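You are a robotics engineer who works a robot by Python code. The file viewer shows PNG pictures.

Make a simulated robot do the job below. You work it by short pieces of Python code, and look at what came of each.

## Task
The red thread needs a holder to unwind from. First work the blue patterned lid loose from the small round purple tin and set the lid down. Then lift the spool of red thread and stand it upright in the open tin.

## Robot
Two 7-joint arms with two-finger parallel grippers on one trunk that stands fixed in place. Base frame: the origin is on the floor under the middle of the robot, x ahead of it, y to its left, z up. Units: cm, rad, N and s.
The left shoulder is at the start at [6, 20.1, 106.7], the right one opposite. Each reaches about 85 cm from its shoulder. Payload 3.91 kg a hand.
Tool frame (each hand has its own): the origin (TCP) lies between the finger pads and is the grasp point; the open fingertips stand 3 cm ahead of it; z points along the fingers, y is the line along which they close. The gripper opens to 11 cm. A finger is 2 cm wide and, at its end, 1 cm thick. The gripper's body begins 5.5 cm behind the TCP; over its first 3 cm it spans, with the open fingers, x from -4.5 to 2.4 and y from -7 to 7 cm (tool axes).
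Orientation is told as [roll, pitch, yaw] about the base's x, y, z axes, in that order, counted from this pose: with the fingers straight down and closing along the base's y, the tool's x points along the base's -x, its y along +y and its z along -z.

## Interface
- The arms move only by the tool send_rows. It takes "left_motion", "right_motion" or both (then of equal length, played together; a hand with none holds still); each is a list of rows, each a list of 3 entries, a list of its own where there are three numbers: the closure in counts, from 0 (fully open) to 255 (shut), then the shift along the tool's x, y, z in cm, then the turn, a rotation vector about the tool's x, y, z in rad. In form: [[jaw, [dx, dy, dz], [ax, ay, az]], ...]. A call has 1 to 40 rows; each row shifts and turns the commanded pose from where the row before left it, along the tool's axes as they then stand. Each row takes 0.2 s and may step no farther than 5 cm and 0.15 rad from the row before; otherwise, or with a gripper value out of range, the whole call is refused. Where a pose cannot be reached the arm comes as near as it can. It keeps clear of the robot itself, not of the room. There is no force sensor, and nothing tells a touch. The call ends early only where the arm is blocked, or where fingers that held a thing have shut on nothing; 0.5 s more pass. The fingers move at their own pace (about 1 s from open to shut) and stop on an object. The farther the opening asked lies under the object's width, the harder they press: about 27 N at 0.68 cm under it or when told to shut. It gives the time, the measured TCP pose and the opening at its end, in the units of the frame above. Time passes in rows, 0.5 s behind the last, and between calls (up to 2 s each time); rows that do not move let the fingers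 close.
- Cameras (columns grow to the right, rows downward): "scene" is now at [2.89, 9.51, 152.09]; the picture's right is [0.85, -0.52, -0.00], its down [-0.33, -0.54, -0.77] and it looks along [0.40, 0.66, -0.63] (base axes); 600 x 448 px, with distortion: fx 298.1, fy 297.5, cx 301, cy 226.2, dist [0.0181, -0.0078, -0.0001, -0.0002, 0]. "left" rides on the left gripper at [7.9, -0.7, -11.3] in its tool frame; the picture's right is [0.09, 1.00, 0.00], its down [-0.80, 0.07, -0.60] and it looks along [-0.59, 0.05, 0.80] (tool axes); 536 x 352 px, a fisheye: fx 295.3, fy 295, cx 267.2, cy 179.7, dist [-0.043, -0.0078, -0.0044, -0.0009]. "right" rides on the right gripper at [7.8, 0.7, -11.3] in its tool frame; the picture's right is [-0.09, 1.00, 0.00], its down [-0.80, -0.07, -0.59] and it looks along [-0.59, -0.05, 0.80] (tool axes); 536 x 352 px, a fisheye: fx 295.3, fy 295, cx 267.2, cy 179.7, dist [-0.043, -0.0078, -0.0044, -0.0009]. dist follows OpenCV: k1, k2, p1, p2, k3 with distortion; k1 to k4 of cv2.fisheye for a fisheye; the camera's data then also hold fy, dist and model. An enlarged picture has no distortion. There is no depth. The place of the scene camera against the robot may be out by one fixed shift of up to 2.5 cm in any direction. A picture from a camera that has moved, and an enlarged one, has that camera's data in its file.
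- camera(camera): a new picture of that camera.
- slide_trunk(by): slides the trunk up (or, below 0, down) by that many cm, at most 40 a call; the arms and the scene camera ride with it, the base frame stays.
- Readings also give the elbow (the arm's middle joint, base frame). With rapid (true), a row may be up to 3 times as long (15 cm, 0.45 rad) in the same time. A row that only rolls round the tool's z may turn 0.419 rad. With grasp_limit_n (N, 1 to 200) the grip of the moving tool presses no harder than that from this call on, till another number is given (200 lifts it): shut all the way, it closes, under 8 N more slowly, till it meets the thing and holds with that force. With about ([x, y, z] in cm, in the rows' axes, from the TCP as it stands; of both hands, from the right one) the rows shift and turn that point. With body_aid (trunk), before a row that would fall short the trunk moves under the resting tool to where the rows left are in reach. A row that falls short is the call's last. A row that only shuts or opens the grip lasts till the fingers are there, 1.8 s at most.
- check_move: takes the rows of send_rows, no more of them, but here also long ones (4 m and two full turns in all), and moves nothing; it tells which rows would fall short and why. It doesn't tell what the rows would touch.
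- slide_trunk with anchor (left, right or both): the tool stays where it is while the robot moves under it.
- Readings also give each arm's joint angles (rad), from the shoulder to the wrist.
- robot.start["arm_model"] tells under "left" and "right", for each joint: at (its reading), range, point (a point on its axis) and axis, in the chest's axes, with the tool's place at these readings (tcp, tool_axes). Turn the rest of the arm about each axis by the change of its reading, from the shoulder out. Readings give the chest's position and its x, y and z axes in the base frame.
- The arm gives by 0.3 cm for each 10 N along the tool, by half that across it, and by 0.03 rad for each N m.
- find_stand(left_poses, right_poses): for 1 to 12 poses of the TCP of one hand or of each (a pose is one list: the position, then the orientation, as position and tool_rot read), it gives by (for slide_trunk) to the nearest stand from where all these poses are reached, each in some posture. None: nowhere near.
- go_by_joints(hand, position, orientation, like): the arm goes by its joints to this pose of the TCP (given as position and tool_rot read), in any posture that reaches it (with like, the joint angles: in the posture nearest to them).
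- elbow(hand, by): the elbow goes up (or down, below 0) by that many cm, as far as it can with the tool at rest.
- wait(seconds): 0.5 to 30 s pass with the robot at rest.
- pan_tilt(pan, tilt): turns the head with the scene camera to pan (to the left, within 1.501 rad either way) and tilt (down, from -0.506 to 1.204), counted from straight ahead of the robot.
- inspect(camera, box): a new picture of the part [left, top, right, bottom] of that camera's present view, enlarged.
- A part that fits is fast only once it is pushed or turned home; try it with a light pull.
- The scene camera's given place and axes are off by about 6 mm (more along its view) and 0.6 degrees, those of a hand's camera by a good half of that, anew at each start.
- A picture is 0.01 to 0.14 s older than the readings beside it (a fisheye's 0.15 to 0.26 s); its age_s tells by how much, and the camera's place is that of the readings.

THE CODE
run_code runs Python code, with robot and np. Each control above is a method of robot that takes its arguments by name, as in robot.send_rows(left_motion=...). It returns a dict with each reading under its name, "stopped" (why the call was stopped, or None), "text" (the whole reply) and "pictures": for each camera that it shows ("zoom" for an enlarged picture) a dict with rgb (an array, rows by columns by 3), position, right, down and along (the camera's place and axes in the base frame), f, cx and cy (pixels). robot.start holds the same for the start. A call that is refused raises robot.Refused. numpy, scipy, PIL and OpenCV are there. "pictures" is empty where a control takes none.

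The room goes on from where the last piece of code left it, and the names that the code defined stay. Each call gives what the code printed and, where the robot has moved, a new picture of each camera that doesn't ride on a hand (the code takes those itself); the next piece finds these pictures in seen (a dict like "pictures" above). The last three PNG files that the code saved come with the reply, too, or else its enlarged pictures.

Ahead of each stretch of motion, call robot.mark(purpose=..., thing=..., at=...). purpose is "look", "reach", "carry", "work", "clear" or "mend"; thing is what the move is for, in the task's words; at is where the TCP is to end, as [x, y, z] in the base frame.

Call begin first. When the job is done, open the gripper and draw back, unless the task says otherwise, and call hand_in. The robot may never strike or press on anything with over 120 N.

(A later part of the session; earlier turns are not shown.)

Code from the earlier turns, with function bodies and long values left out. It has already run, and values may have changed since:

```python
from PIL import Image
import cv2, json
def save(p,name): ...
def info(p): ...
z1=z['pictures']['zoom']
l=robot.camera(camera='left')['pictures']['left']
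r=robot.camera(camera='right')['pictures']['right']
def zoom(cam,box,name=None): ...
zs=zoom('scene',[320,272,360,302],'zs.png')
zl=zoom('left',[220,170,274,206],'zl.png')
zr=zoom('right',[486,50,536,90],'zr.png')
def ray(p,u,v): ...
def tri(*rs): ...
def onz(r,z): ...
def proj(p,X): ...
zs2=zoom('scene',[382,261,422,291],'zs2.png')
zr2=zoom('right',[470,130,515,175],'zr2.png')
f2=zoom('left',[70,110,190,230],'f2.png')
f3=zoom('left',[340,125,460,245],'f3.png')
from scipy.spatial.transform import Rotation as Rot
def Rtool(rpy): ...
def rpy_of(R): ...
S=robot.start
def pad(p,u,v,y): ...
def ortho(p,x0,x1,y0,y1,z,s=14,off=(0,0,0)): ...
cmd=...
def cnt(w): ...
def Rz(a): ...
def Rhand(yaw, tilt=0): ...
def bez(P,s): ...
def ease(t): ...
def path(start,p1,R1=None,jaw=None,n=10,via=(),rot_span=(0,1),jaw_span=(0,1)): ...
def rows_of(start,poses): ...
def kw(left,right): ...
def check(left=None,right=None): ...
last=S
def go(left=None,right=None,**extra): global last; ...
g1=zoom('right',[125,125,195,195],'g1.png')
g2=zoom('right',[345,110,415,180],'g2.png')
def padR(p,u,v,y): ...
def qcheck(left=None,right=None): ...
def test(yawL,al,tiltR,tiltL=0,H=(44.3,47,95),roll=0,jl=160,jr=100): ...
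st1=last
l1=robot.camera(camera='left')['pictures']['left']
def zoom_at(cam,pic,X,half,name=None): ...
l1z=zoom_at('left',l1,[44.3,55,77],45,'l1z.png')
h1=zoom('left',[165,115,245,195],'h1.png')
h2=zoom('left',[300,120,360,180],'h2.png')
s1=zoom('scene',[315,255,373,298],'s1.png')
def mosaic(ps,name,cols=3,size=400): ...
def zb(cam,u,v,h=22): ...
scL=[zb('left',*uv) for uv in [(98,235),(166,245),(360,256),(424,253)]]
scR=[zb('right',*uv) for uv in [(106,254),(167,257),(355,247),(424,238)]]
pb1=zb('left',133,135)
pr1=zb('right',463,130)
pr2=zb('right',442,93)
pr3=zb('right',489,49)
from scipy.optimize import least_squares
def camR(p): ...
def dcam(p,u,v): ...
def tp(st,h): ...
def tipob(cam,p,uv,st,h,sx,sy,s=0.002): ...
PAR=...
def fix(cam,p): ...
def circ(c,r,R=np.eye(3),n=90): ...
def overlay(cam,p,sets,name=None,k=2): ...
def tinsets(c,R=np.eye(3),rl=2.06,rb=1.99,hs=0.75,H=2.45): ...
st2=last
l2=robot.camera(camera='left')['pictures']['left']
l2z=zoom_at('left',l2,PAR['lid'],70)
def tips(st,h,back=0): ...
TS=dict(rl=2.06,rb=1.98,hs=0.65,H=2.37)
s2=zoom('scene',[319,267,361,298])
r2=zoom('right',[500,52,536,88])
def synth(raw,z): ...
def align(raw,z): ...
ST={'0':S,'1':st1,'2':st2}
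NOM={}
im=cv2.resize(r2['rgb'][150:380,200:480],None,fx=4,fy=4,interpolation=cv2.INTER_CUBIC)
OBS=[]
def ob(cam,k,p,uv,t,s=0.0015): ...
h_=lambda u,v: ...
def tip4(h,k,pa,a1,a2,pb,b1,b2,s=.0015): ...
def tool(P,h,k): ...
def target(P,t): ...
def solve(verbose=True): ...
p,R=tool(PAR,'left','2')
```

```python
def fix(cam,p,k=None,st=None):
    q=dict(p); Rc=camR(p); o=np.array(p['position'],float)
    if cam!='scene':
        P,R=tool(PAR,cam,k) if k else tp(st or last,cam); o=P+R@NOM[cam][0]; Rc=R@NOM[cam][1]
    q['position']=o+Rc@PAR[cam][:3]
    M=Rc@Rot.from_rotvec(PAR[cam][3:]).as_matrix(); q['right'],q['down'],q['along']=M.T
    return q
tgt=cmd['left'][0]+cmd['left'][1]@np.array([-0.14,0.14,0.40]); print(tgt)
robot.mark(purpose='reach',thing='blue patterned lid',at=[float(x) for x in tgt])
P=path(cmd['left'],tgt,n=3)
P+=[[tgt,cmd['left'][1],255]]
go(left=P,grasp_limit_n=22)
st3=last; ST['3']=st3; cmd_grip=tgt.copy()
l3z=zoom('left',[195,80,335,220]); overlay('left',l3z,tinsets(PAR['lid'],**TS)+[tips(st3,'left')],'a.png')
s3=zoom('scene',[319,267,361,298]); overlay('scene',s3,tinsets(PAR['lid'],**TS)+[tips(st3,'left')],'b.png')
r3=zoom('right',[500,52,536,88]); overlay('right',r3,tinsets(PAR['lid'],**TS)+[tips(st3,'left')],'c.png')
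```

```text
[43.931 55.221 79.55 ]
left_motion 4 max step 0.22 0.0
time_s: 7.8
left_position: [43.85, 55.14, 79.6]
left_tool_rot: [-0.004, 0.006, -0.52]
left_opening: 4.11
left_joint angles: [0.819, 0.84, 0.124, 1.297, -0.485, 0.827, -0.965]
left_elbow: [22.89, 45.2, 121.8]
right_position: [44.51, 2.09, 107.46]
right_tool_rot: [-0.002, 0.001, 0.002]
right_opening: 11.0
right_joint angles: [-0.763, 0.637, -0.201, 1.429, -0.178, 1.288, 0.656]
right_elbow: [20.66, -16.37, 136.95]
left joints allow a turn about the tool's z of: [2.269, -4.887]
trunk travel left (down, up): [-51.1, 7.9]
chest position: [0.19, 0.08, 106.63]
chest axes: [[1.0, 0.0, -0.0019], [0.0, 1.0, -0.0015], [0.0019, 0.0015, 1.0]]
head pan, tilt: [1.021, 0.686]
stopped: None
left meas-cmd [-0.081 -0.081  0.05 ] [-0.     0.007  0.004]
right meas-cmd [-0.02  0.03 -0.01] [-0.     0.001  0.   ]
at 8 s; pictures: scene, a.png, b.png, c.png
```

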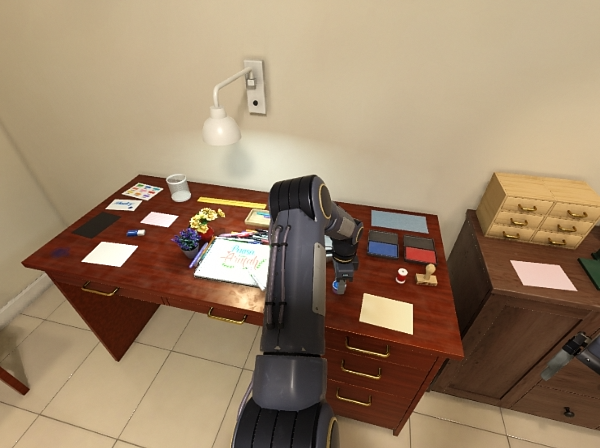

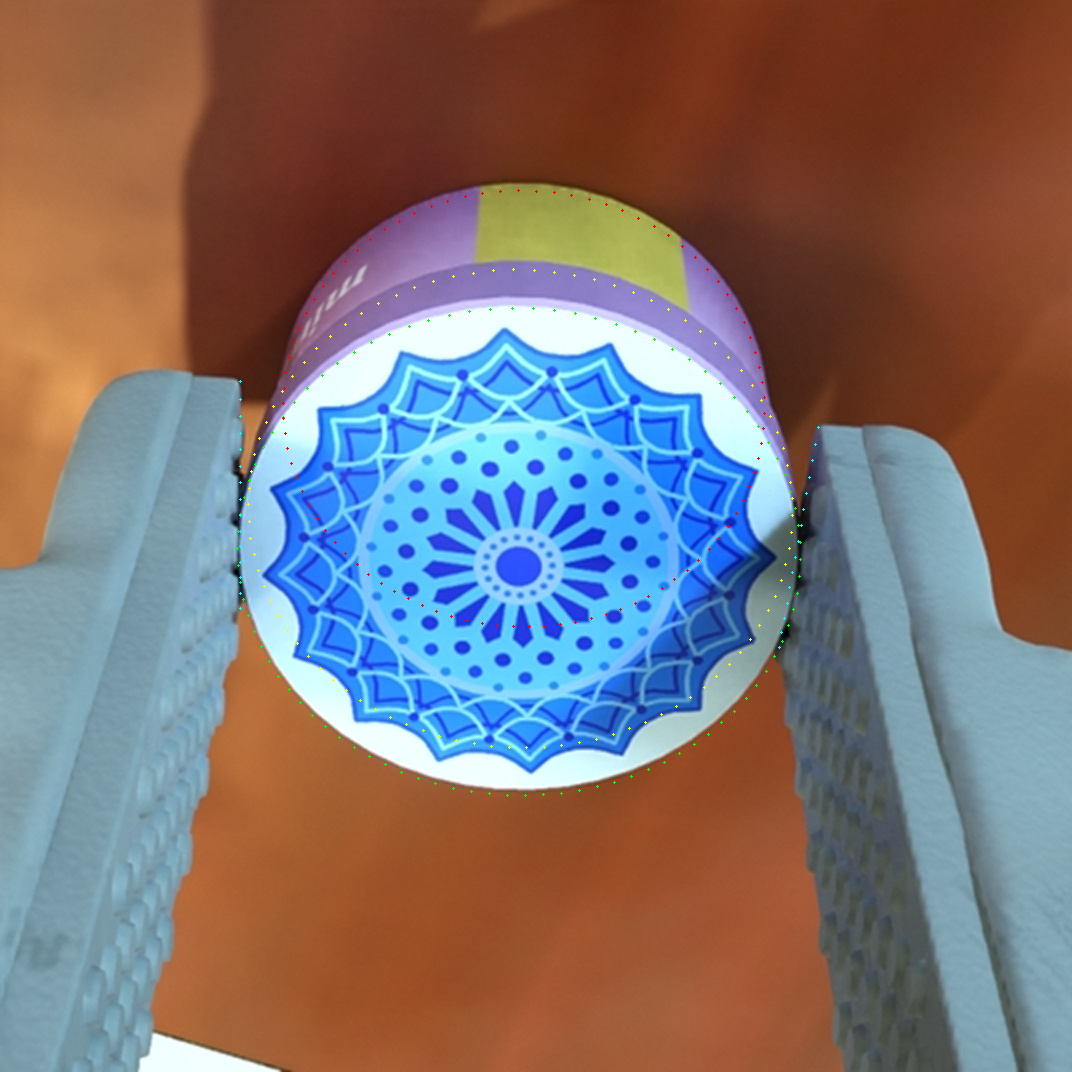

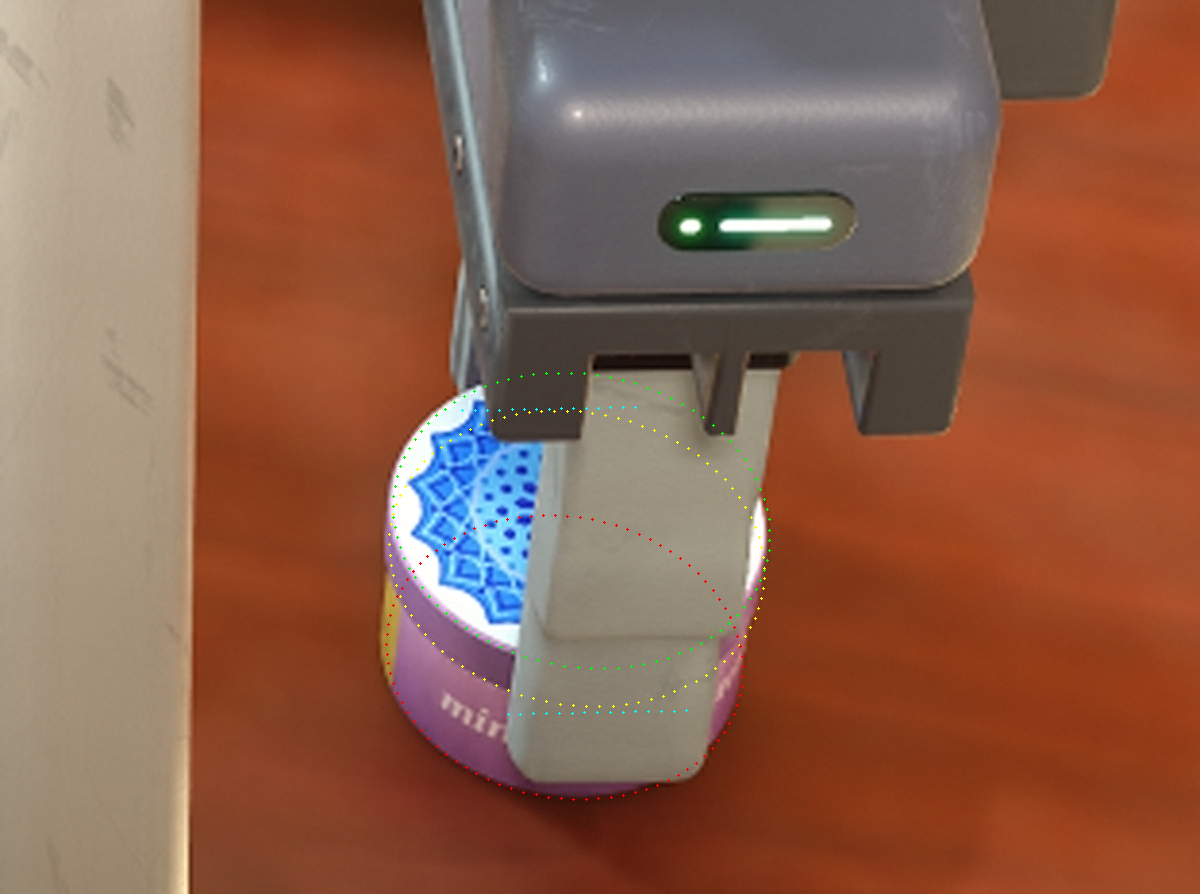

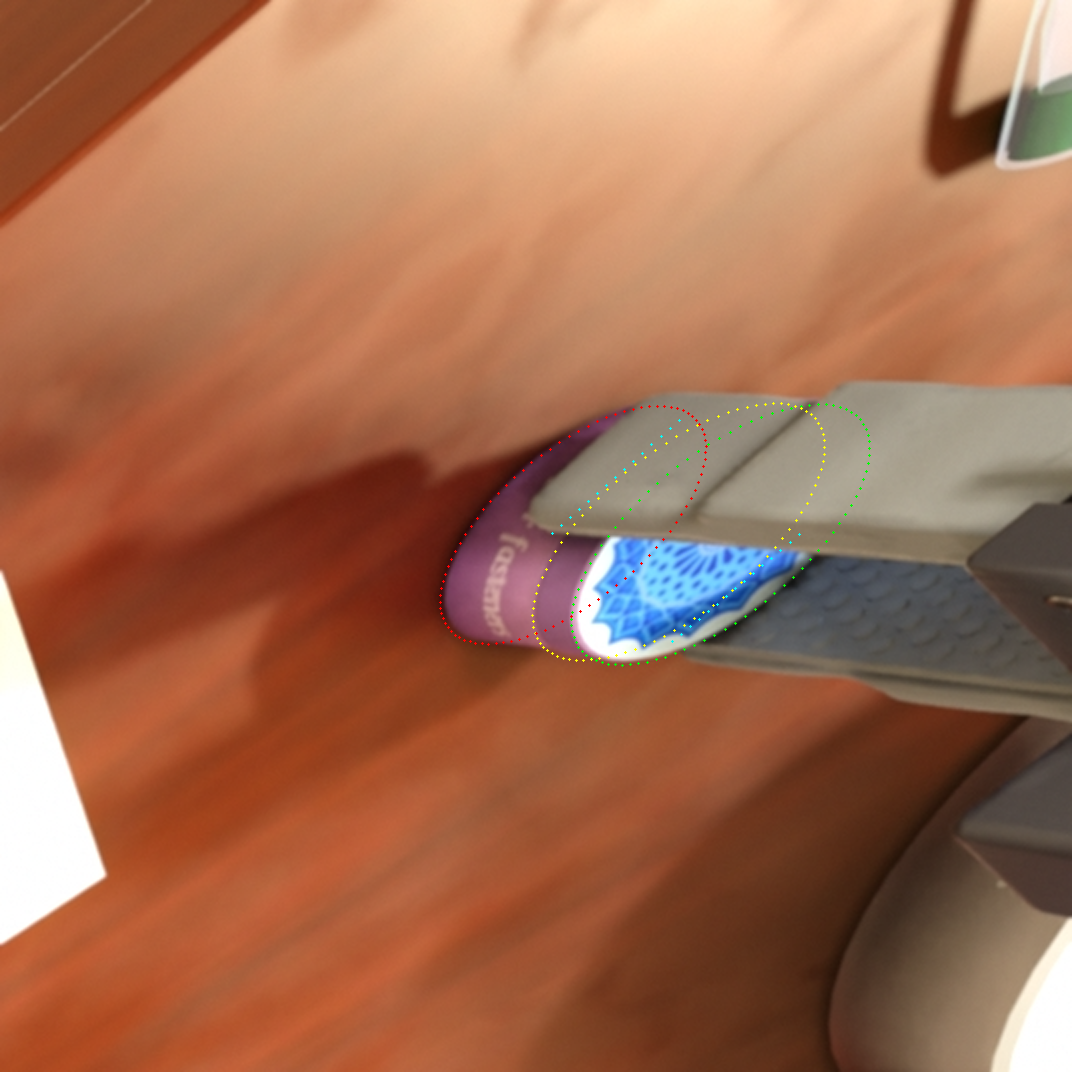

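```python
tgt=cmd['left'][0]+[0,0,2.0]
robot.mark(purpose='work',thing='blue patterned lid',at=[float(x) for x in tgt])
go(left=path(cmd['left'],tgt,n=4))
zoom('left',[195,80,335,220],'a.png'); zoom('right',[496,48,536,88],'c.png')
```

```text
left_motion 4 max step 0.71 0.0
time_s: 8.9
left_position: [43.87, 55.12, 81.62]
left_tool_rot: [-0.004, 0.006, -0.52]
left_opening: 4.11
left_joint angles: [0.812, 0.796, 0.131, 1.309, -0.476, 0.859, -0.969]
left_elbow: [22.82, 44.65, 122.9]
right_position: [44.51, 2.09, 107.46]
right_tool_rot: [-0.002, 0.001, 0.002]
right_opening: 11.0
right_joint angles: [-0.763, 0.637, -0.201, 1.428, -0.178, 1.288, 0.656]
right_elbow: [20.66, -16.37, 136.95]
left joints allow a turn about the tool's z of: [2.269, -4.887]
trunk travel left (down, up): [-51.1, 7.9]
chest position: [0.19, 0.08, 106.63]
chest axes: [[1.0, 0.0, -0.0019], [0.0, 1.0, -0.0015], [0.0019, 0.0015, 1.0]]
head pan, tilt: [1.021, 0.686]
stopped: None
left meas-cmd [-0.061 -0.101  0.07 ] [-0.     0.007  0.004]
right meas-cmd [-0.02  0.03 -0.01] [-0.     0.001  0.   ]
at 9 s; pictures: scene, a.png, c.png
```

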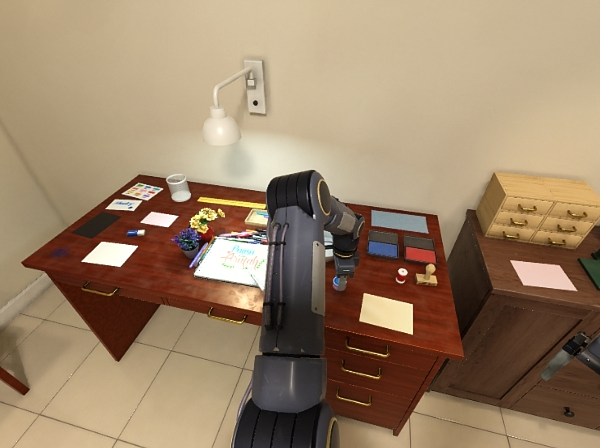

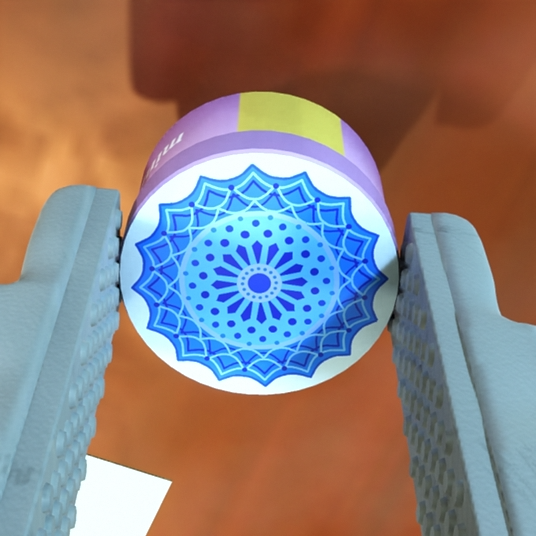

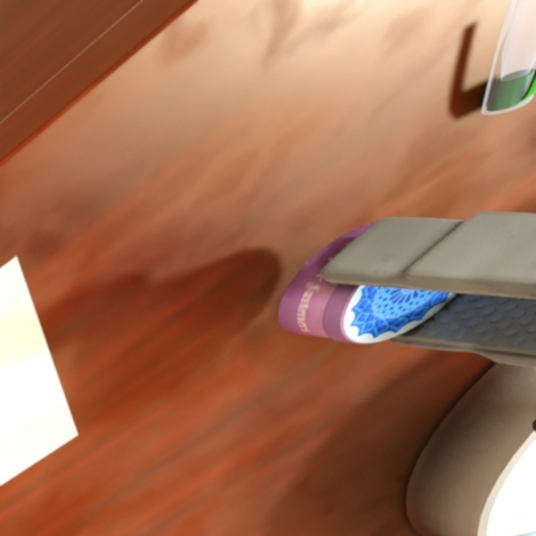

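```python
print('cabinet corner',tri(ray(fix('right',r,'0'),340,103),ray(fix('scene',S['pictures']['scene']),492,291)))
H=np.array([44.0,47.5,93.5]); a=np.array([.5,np.sqrt(.75),0]); Rr=Rhand(60,90)
c=H+[0,0,-3.97]
Lp=path(cmd['left'],H,n=13,via=[[43.95,54,90]]); Lp+=[Lp[-1]]*8
Rp=path(cmd['right'],c-a*6.5,Rr,cnt(6.0),n=21,via=[c-a*22+[0,0,1]],rot_span=(0,0.95))
t=qcheck(Lp+[Lp[-1]],Rp+[[c-a*1.3,Rr,cnt(6)]]); print(t)
if t.startswith('every'):
    robot.mark(purpose='reach',thing='small round purple tin',at=[float(x) for x in c-a*1.3])
    go(Lp,Rp); st4=last; ST['4']=st4
    r4=robot.camera(camera='right')['pictures']['right']; save(r4,'a.png')
    l4=robot.camera(camera='left')['pictures']['left']; save(l4,'b.png')
    P3,R3=tp(st3,'left'); lid_t=R3.T@(PAR['lid']-P3); Rt_t=R3.T; print(lid_t)
    P4,R4=tp(st4,'left')
    r4z=zoom_at('right',r4,c+[0,0,1],60)
    overlay('right',r4z,tinsets(P4+R4@lid_t,R4@Rt_t,**TS)+[tips(st4,'left'),tips(st4,'right')],'c.png')
```

```text
cabinet corner (array([ 36.849,  10.596, 118.422]), [7.46, 7.46])
every row is in reach
left_motion 21 max step 1.71 0.0
right_motion 21 max step 3.58 0.143
time_s: 15.1
left_position: [43.97, 47.48, 93.44]
left_tool_rot: [-0.004, 0.006, -0.52]
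left_opening: 4.11
left_joint angles: [0.649, 0.501, 0.154, 1.518, -0.456, 0.997, -0.815]
left_elbow: [19.11, 39.34, 131.31]
right_position: [40.64, 41.67, 89.78]
right_tool_rot: [1.837, -1.568, -0.794]
right_opening: 6.03
right_joint angles: [-1.337, 1.707, -0.546, 1.239, 0.213, -0.941, 0.339]
right_elbow: [13.88, 11.84, 113.48]
left joints allow a turn about the tool's z of: [2.443, -1.047]
right joints allow a turn about the tool's z of: [4.189, 0.0]
trunk travel left (down, up): [-51.1, 7.9]
chest position: [0.25, 0.26, 106.63]
chest axes: [[1.0, 0.0, -0.0015], [0.0, 1.0, -0.0022], [0.0015, 0.0022, 1.0]]
head pan, tilt: [1.021, 0.686]
stopped: None
left meas-cmd [-0.03 -0.02 -0.06] [-0.     0.007  0.004]
right meas-cmd [-0.11  -0.201  0.25 ] [ 0.002  0.002 -0.004]
[-0.035 -0.004  1.993]
at 15 s; pictures: scene, a.png, b.png, c.png
```

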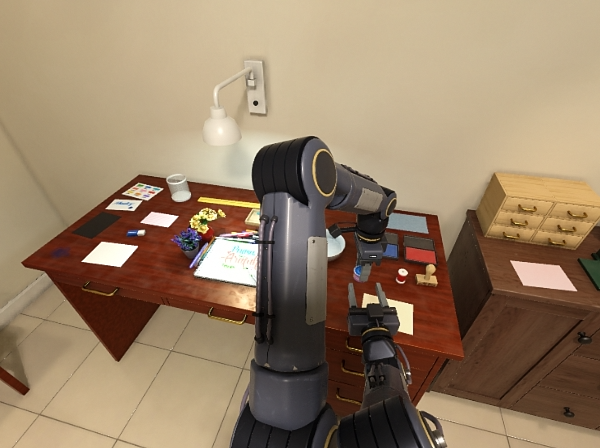

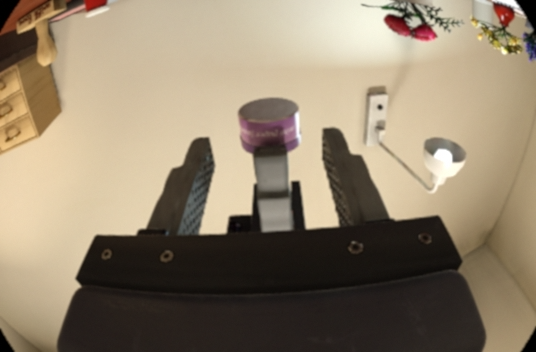

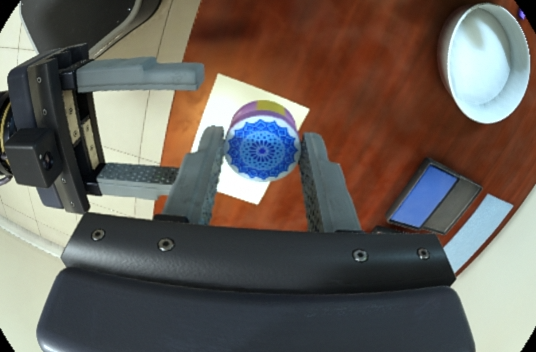

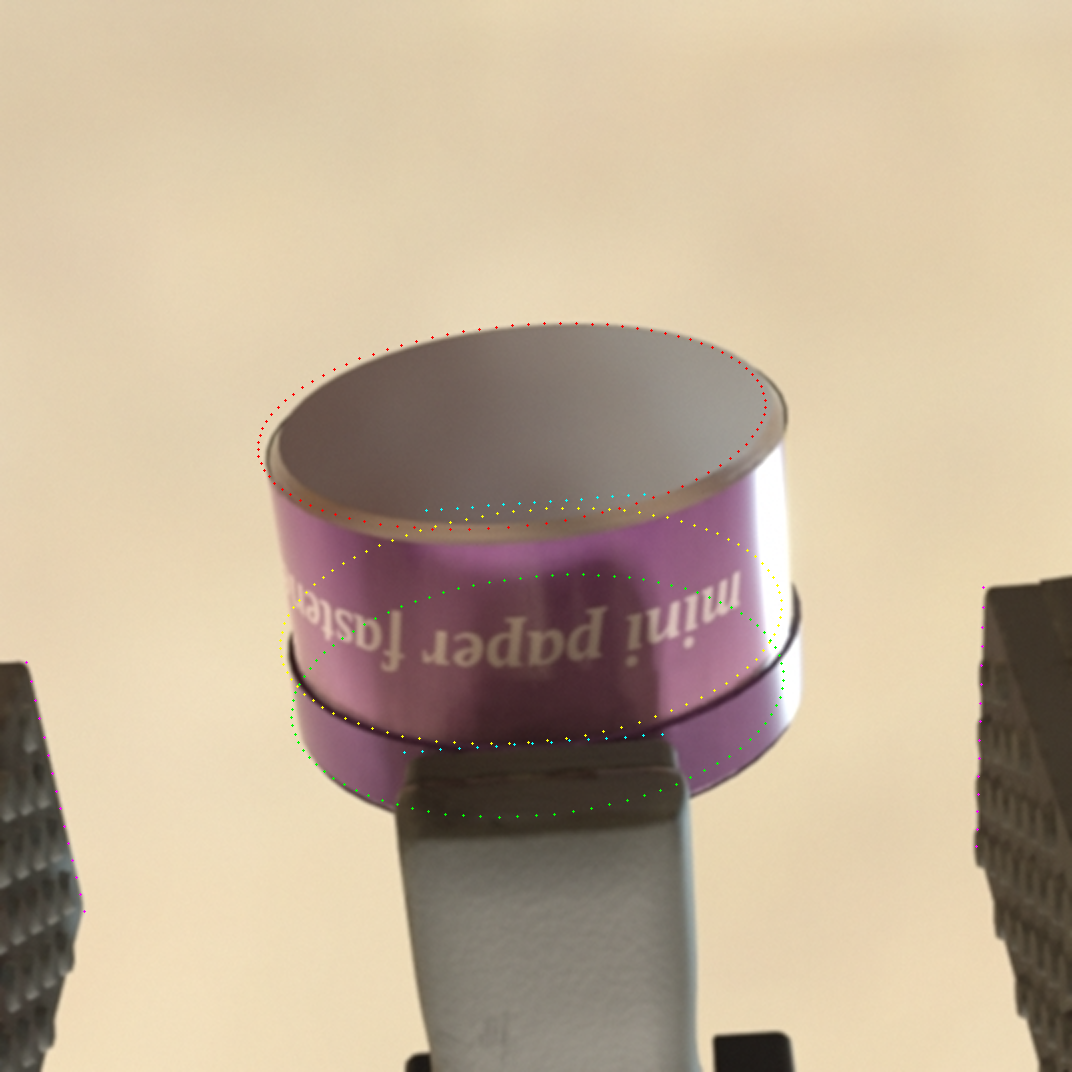

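```python
l4z=zoom('left',[150,50,310,210]); overlay('left',l4z,tinsets(P4+R4@lid_t,R4@Rt_t,**TS)+[tips(st4,'left'),tips(st4,'right')],'a.png')
s4=zoom('scene',[335,255,402,305]); overlay('scene',s4,tinsets(P4+R4@lid_t,R4@Rt_t,**TS)+[tips(st4,'left'),tips(st4,'right')],'b.png')
print(r4['position'],fix('right',r4)['position'],tp(st4,'right')[0]+tp(st4,'right')[1]@NOM['right'][0])
```

```text
[34.42 32.37 81.85] [34.196 32.181 81.602] [34.329 32.276 81.974]
at 15 s; pictures: a.png, b.png
```

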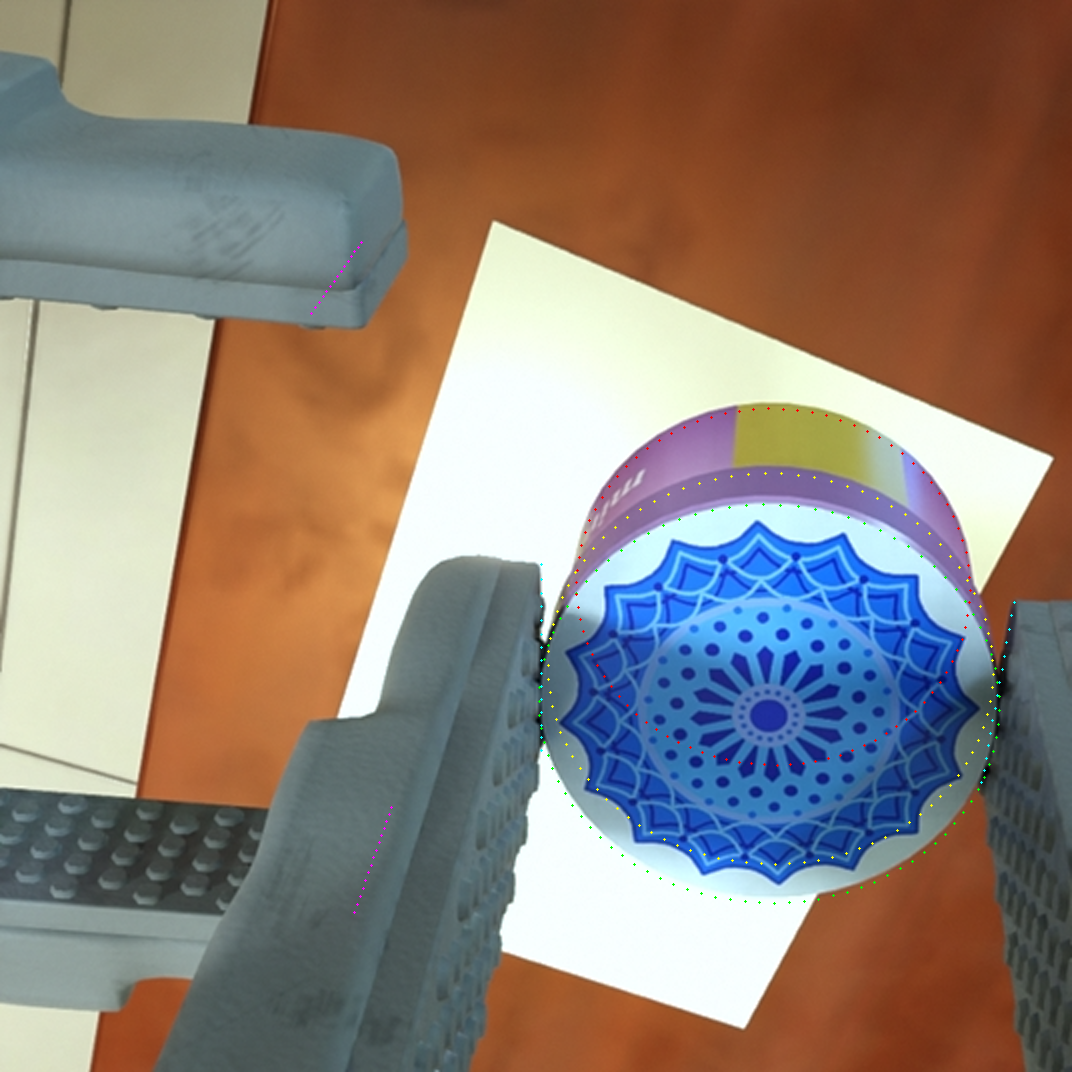

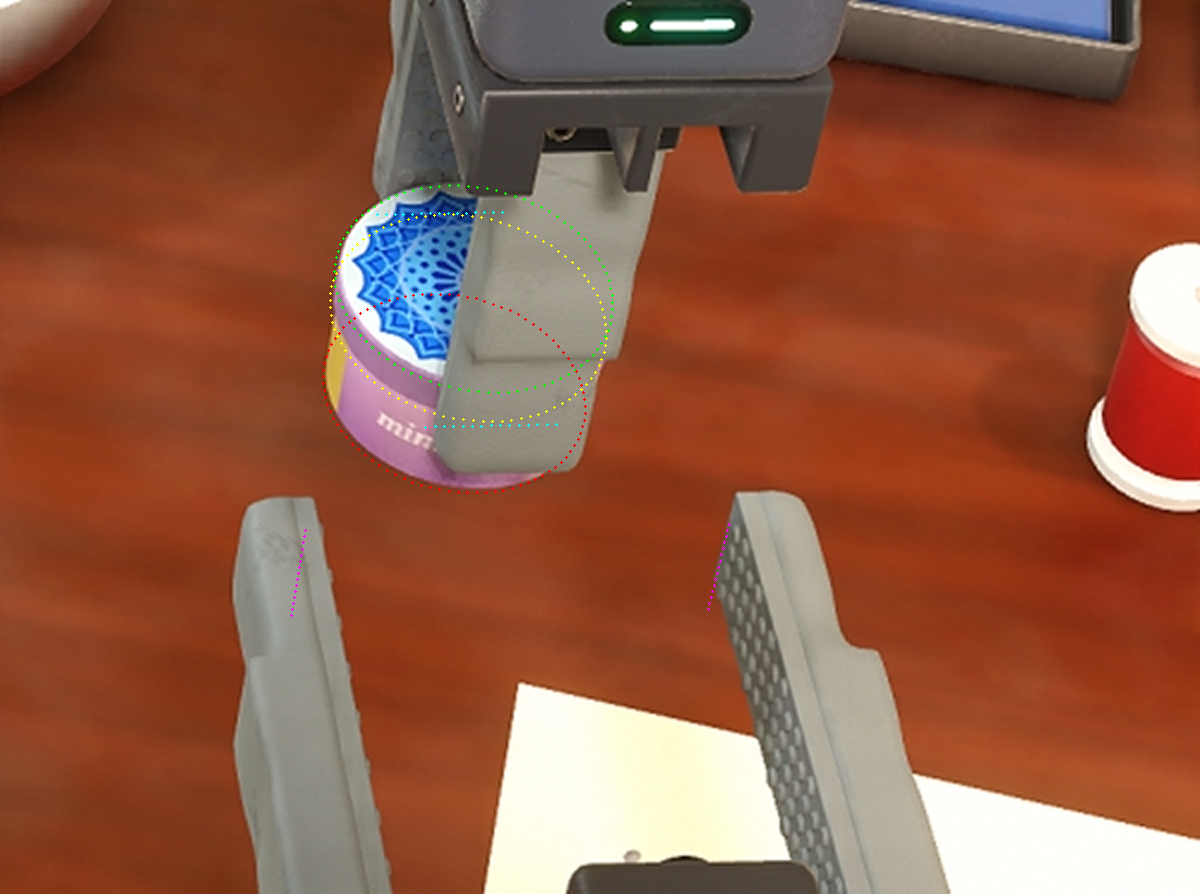

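```python
PAR['eleft4']=np.zeros(6);PAR['eright4']=np.zeros(6);PAR['eleft3']=np.zeros(6)
ob('left','4',l4z,h_(362,328),('tip','right','4',-1,1),.002);ob('left','4',l4z,h_(408,256),('tip','right','4',1,1),.003)
ob('scene','4',s4,h_(313,498),('tip','right','4',-1,1),.0007);ob('scene','4',s4,h_(736,492),('tip','right','4',-1,-1),.0007);ob('scene','4',s4,h_(716,576),('tip','right','4',1,-1),.001)
ob('right','4',r4z,h_(412,752),('tip','left','4',-1,-1),.002);ob('right','4',r4z,h_(672,734),('tip','left','4',1,-1),.002)
tip4('right','4',r4z,h_(27,662),h_(85,911),r4z,h_(987,589),h_(977,855))
ob('left','4',l4z,h_(493,221),('t','B'));ob('left','4',l4z,h_(1053,458),('t','A'));ob('left','4',l4z,h_(745,1029),('t','C'))
ob('scene','4',s4,h_(519,683),('t','A'),.0007)
ob('left','3',l3z,h_(519,566),('w','lid'),.004)
solve()
def lid_from_star(p,k,uvs,cuv):
    q=fix('left',p,k); P,R=tool(PAR,'left',k)
    def res(x):
        M=Rot.from_rotvec(x[3:]).as_matrix()
        pts=[x[:3]+M@(PAR['star'][0]*np.array([np.cos(a_),np.sin(a_),0])) for a_ in PAR['star'][1]-np.arange(4)*np.pi/2]+[x[:3]]
        return (proj(q,pts)-np.array(uvs+[cuv])).ravel()
    s=least_squares(res,np.r_[P+R[:,2]*2.2,0,0,0]); return s.x,s.fun
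x,f=lid_from_star(l4z,'4',[h_(757,520),h_(979,708),h_(780,884),h_(560,722)],h_(769,715)); print(x,f)
lid4=x[:3]
for h in ('left','right'):
    P,R=tool(PAR,h,'4'); print(h,'lid top in tool',R.T@(lid4-P))
```

```text
left [ 0.261 -0.216  0.129  0.001 -0.001  0.002] +- [0.024 0.051 0.082 0.002 0.002 0.001]
right [ 0.033 -0.383 -0.126  0.001 -0.001 -0.005] +- [0.034 0.052 0.082 0.002 0.002 0.001]
scene [-0.935  0.65   0.247 -0.004 -0.001 -0.001] +- [0.33  0.357 0.443 0.004 0.004 0.004]
fing [0.081 0.971 2.997] +- [0.016 0.01  0.064]
screw [ 2.268 -6.345  2.551  4.648] +- [0.145 0.131 0.065 0.117]
zt [74.906] +- [0.091]
lid [43.827 55.124 77.292] +- [0.047 0.041 0.088]
spool [63.407 47.809 79.135] +- [0.263 0.336 0.359]
A [49.834 50.02 ] +- [0.056 0.048]
B [42.029 42.967] +- [0.054 0.054]
C [59.765 39.031] +- [0.09  0.076]
D [51.96  32.006] +- [0.099 0.097]
star [1.886 2.749] +- [0.011 0.004]
eleft0 [ 0.002 -0.008 -0.001 -0.    -0.    -0.   ] +- [0.065 0.061 0.067 0.002 0.002 0.002]
eleft1 [-0.004  0.096 -0.048  0.001  0.    -0.   ] +- [0.042 0.041 0.057 0.002 0.002 0.002]
eleft2 [-0.065 -0.079  0.028 -0.001 -0.    -0.   ] +- [0.043 0.039 0.055 0.002 0.002 0.002]
eright0 [ 0.004  0.003  0.008  0.001 -0.    -0.   ] +- [0.065 0.067 0.067 0.002 0.002 0.002]
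eleft4 [-0.011 -0.038  0.05  -0.    -0.001  0.   ] +- [0.043 0.045 0.053 0.002 0.002 0.002]
eright4 [ 0.08   0.029 -0.035 -0.    -0.    -0.001] +- [0.048 0.054 0.058 0.002 0.002 0.002]
eleft3 [-0.002 -0.005  0.    -0.     0.     0.   ] +- [0.056 0.053 0.066 0.002 0.002 0.002]
[0.4 0.2 0.7 0.2 0.2 0.4 0.3 0.2 0.1 0.1 0.3 0.3 0.4 0.3 0.3 0.2 0.1 0.6
 0.5 0.5 0.2 0.4 0.3 0.3 0.2 0.5 0.6 0.4 0.1 0.5 0.1 0.6 0.3 0.6 0.5 0.6
 0.5 0.5 0.1 0.3 1.5 0.4 0.  0.7 0.8 0.2 0.5 0.6 0.5 0.6 0.6 0.5 0.2 0.1
 0.2 0.3 0.1 0.1 0.1 0.2 1.  0.7 0.2 0.1 0.2 1.3 0.5 0.1 0.1 0.4 1.2 0.3
 0.2 0.1 0.4 0.1]
[43.936 47.436 91.183  0.006 -0.001  0.005] [-0.115 -0.012  0.164 -0.029 -0.218 -0.01   0.171  0.035 -0.008  0.017]
left lid top in tool [ 0.004 -0.008  2.307]
right lid top in tool [-1.433  0.119  6.577]
at 15 s; pictures: none, as the robot has not moved
```

```python
TS=dict(rl=2.08,rb=2.0,hs=0.66,H=2.38)
p0=cmd['right'][0]; tgt=p0+Rr@np.array([0.5,0.12,5.25])
robot.mark(purpose='reach',thing='small round purple tin',at=[float(x) for x in tgt])
go(right=path(cmd['right'],tgt,jaw=cnt(5.2),n=7,via=[p0+Rr@np.array([0.5,0.12,2])]))
st5=last; ST['5']=st5
lid_t=np.array([0,0,2.31])
P5,R5=tp(st5,'left'); sets=tinsets(P5+R5@lid_t,R5@Rt_t,**TS)
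def edges(st,h):
    P,R=tp(st,h); d,w,L=PAR['fing']; o=st[h+'_opening']/2+d
    return np.array([P+R@np.array([sx*w,sy*o,z]) for sy in (-1,1) for sx in (-1,1) for z in np.linspace(-2,L,25)])
r5z=zoom('right',[190,100,350,260]); overlay('right',r5z,sets+[tips(st5,'left'),tips(st5,'right'),edges(st5,'right')],'a.png')
l5z=zoom('left',[180,50,340,210]); overlay('left',l5z,sets+[tips(st5,'left'),tips(st5,'right'),edges(st5,'right')],'b.png')
P,R=tp(st5,'right'); print(R.T@(P5+R5@lid_t-P))
```

```text
right_motion 7 max step 1.17 0.0
time_s: 16.9
left_position: [43.97, 47.48, 93.44]
left_tool_rot: [-0.004, 0.006, -0.52]
left_opening: 4.11
left_joint angles: [0.649, 0.499, 0.154, 1.52, -0.456, 0.997, -0.815]
left_elbow: [19.11, 39.34, 131.31]
right_position: [43.28, 46.26, 89.34]
right_tool_rot: [1.043, -1.567, -0.001]
right_opening: 5.1
right_joint angles: [-1.255, 1.801, -0.55, 0.935, 0.223, -0.761, 0.286]
right_elbow: [15.97, 11.76, 110.38]
right joints allow a turn about the tool's z of: [4.014, 0.0]
trunk travel left (down, up): [-51.1, 7.9]
chest position: [0.26, 0.27, 106.63]
chest axes: [[1.0, 0.0, -0.0016], [0.0, 1.0, -0.0023], [0.0016, 0.0023, 1.0]]
head pan, tilt: [1.021, 0.686]
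stopped: None
left meas-cmd [-0.03 -0.02 -0.06] [-0.     0.007  0.004]
right meas-cmd [ 0.009 -0.217  0.31 ] [-0.     0.004 -0.005]
[-1.793  0.039  1.389]
at 17 s; pictures: scene, a.png, b.png
```

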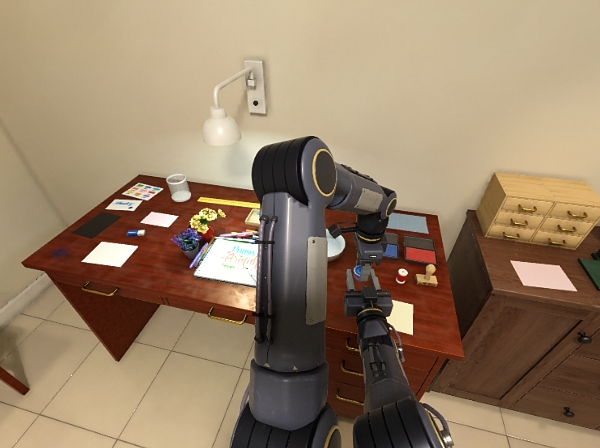

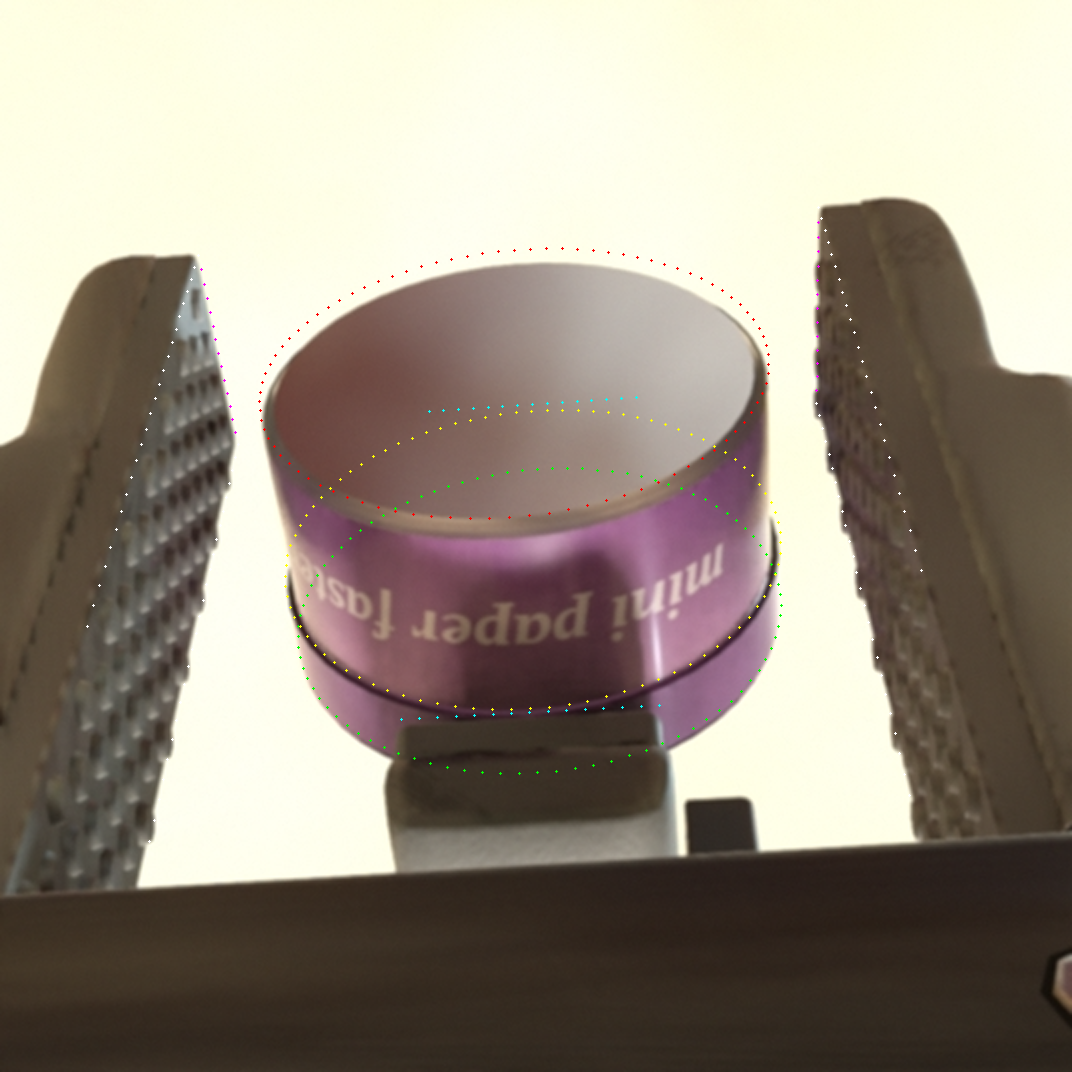

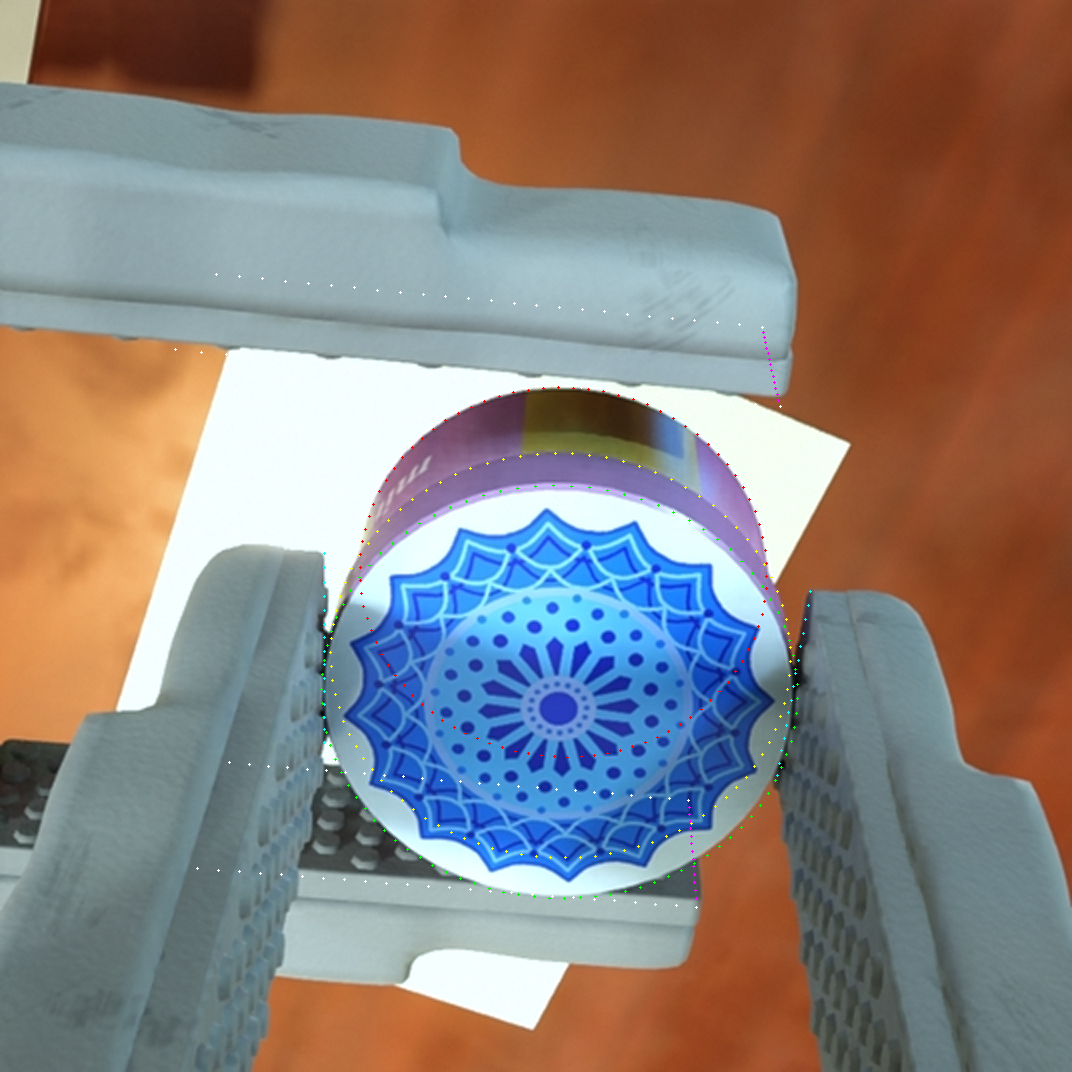

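```python
go(right=[[cmd['right'][0],Rr,255]],grasp_limit_n=22)
st6=last
if 3.7<last['right_opening']<4.08:
    tgt=H+[0,0,0.8]
    robot.mark(purpose='work',thing='blue patterned lid',at=[float(x) for x in tgt])
    go(left=path(cmd['left'],tgt,Rhand(-18),n=8,rot_span=(0,0.8)))
st7=last
zoom('right',[190,100,350,260],'a.png'); zoom('left',[180,50,340,210],'b.png'); zoom('scene',[340,255,394,295],'c.png')
```

```text
right_motion 1 max step 0.0 0.0
time_s: 18.0
left_position: [43.97, 47.45, 93.42]
left_tool_rot: [-0.006, 0.006, -0.52]
left_opening: 4.11
left_joint angles: [0.651, 0.501, 0.154, 1.52, -0.456, 0.998, -0.815]
left_elbow: [19.11, 39.34, 131.31]
right_position: [43.18, 46.25, 89.23]
right_tool_rot: [1.748, -1.563, -0.708]
right_opening: 3.78
right_joint angles: [-1.253, 1.805, -0.548, 0.932, 0.227, -0.764, 0.284]
right_elbow: [16.23, 11.83, 110.03]
right joints allow a turn about the tool's z of: [4.014, 0.0]
trunk travel left (down, up): [-51.1, 7.9]
chest position: [0.26, 0.27, 106.63]
chest axes: [[1.0, 0.0, -0.0016], [0.0, 1.0, -0.0023], [0.0016, 0.0023, 1.0]]
head pan, tilt: [1.021, 0.686]
stopped: None
left meas-cmd [-0.03 -0.05 -0.08] [-0.002  0.008  0.004]
right meas-cmd [-0.091 -0.227  0.2  ] [ 0.005  0.006 -0.007]
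left_motion 8 max step 0.15 0.05
time_s: 19.6
left_position: [43.89, 47.41, 94.34]
left_tool_rot: [-0.001, 0.006, -0.32]
left_opening: 4.11
left_joint angles: [0.618, 0.483, 0.113, 1.515, -0.428, 1.009, -0.635]
left_elbow: [18.85, 38.68, 131.61]
right_position: [43.18, 46.23, 89.23]
right_tool_rot: [1.632, -1.566, -0.592]
right_opening: 3.78
right_joint angles: [-1.253, 1.803, -0.548, 0.934, 0.225, -0.764, 0.284]
right_elbow: [16.23, 11.83, 110.03]
left joints allow a turn about the tool's z of: [2.618, -1.047]
trunk travel left (down, up): [-51.1, 7.9]
chest position: [0.27, 0.27, 106.63]
chest axes: [[1.0, 0.0, -0.0017], [0.0, 1.0, -0.0023], [0.0017, 0.0023, 1.0]]
head pan, tilt: [1.021, 0.686]
stopped: None
left meas-cmd [-0.11 -0.09  0.04] [ 0.001  0.006 -0.006]
right meas-cmd [-0.091 -0.247  0.2  ] [ 0.003  0.004 -0.007]
at 20 s; pictures: scene, a.png, b.png, c.png
```

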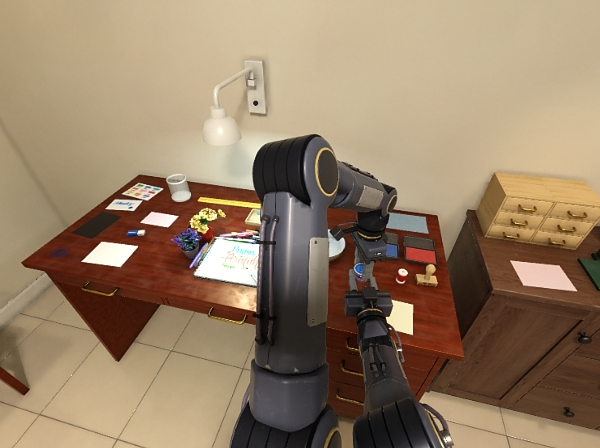

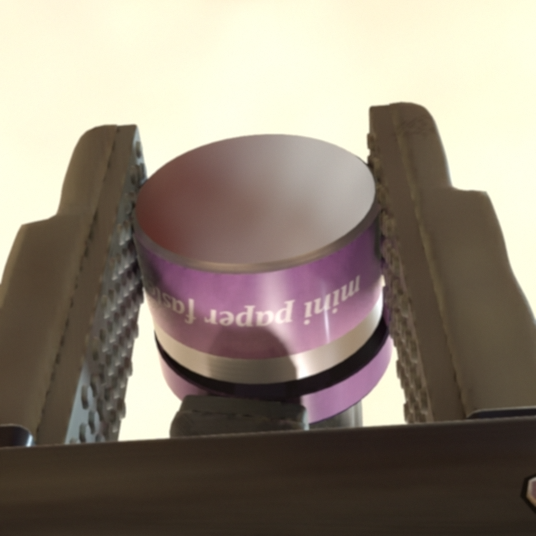

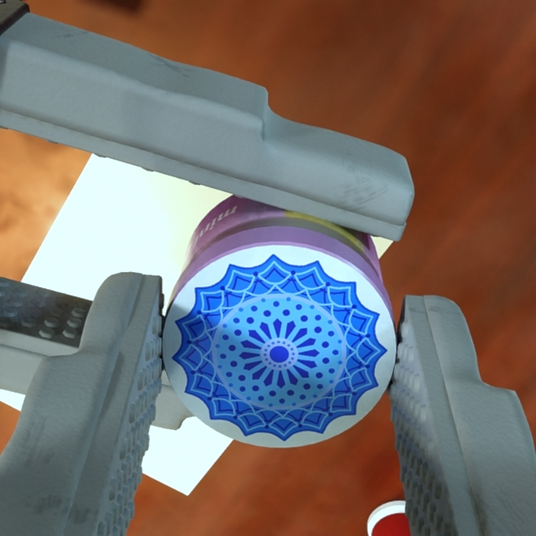

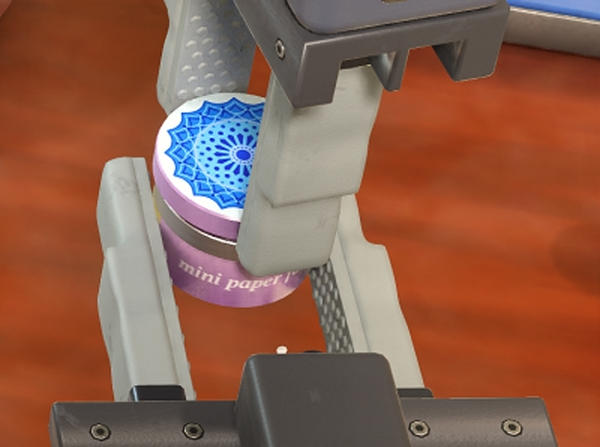

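```python
def boxes(op):
    o=op/2
    return [((-1,o,0.5),(1,o+1.1,3)),((-1,-o-1.1,0.5),(1,-o,3)),((-1.2,o,-5.5),(1.2,o+2.2,0.5)),((-1.2,-o-2.2,-5.5),(1.2,-o,0.5)),
            ((-4.5,-7,-14),(2.4,7,-5.5)),((2,-3.3,-16),(10.8,3.3,-9)),((-5.5,-5.5,-26),(5.5,5.5,-12))]
def cloud(P,R,op):
    pts=[]
    for lo,hi in boxes(op):
        g=np.stack(np.meshgrid(*[np.linspace(a_,b_,max(2,int((b_-a_)/0.7))) for a_,b_ in zip(lo,hi)]),-1).reshape(-1,3); pts.append(P+g@R.T)
    return np.vstack(pts)
def clear(poses,pts,op=None,extra=()):
    out=[]
    for P,R,j in poses:
        q=(pts-P)@R; o=op if op is not None else 11*(1-j/255)
        out.append(min(np.linalg.norm(np.maximum(0,np.maximum(np.array(lo)-q,q-np.array(hi))),axis=1).min() for lo,hi in boxes(o)+list(extra)))
    return np.round(out,1)
Pr,Rr_m=tp(last,'right')
tinpts=np.vstack([circ([44,47.45,z],2.0) for z in (88.7,89.5,90.3,91.05)])
obst=np.vstack([cloud(Pr,Rr_m,3.8),tinpts])
LS=np.array([55.5,56.0,77.93]); p0=cmd['left'][0]
Lp=path(cmd['left'],LS,Rhand(0),n=17,via=[p0+[0.3,0.3,4],[56.5,57,99],[55.8,56.3,93],[55.5,56,84]],rot_span=(0.15,0.7))
print(clear(Lp,obst,4.1,[((-2.1,-2.1,2.3),(2.1,2.1,3))])); print(np.array([p[0] for p in Lp])); check(Lp)
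```

```text
[0.4 0.9 1.5 2.2 2.7 3.3 4.8 6.2 7.1 7.7 6.3 4.3 3.3 3.3 3.3 3.3 3.3]
[[44.021 47.519 94.468]
 [44.177 47.645 94.936]
 [44.681 48.037 95.6  ]
 [45.724 48.834 96.283]
 [47.331 50.051 96.758]
 [49.316 51.543 96.786]
 [51.349 53.06  96.169]
 [53.099 54.351 94.813]
 [54.36  55.266 92.763]
 [55.103 55.789 90.201]
 [55.441 56.01  87.403]
 [55.538 56.057 84.67 ]
 [55.536 56.04  82.261]
 [55.515 56.016 80.343]
 [55.503 56.003 78.986]
 [55.5   56.    78.19 ]
 [55.5   56.    77.93 ]]
left_motion 17 max step 2.83 0.052
every row is in reach
at 20 s; pictures: scene
```

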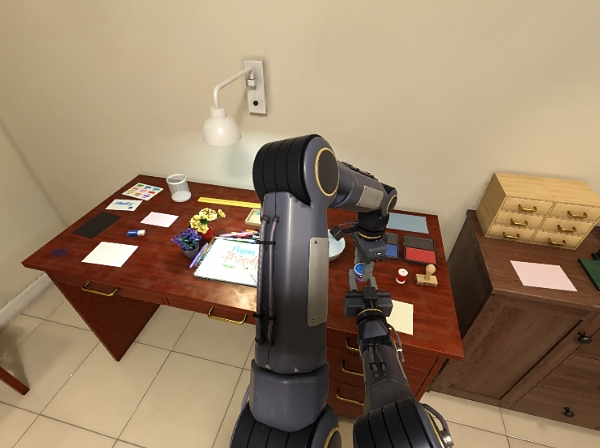

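```python
robot.mark(purpose='carry',thing='blue patterned lid',at=[float(x) for x in LS])
go(left=Lp); st8=last; ST['8']=st8
P8,R8=tp(st8,'left')
l8=robot.camera(camera='left')['pictures']['left']; save(l8,'a.png')
l8z=zoom('left',[195,80,335,220],'b.png')
sc=robot.camera(camera='scene')['pictures']['scene']
s8=zoom('scene',[340,245,420,305],'c.png')
```

```text
left_motion 17 max step 2.83 0.052
time_s: 23.3
left_position: [55.51, 56.07, 78.06]
left_tool_rot: [0.001, 0.004, -0.005]
left_opening: 4.11
left_joint angles: [0.646, 1.169, 0.038, 0.677, -0.358, 1.107, -0.508]
left_elbow: [30.68, 42.28, 112.59]
right_position: [43.18, 46.24, 89.23]
right_tool_rot: [1.646, -1.566, -0.605]
right_opening: 3.78
right_joint angles: [-1.255, 1.803, -0.548, 0.935, 0.227, -0.766, 0.284]
right_elbow: [16.0, 11.81, 110.32]
left joints allow a turn about the tool's z of: [2.618, -3.665]
trunk travel left (down, up): [-51.1, 7.9]
chest position: [0.29, 0.2, 106.75]
chest axes: [[1.0, 0.0, -0.002], [0.0, 1.0, -0.0025], [0.002, 0.0025, 1.0]]
head pan, tilt: [1.021, 0.686]
stopped: None
left meas-cmd [0.01 0.07 0.13] [ 0.001  0.004 -0.005]
right meas-cmd [-0.091 -0.237  0.2  ] [ 0.003  0.004 -0.006]
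at 23 s; pictures: scene, a.png, b.png, c.png
```

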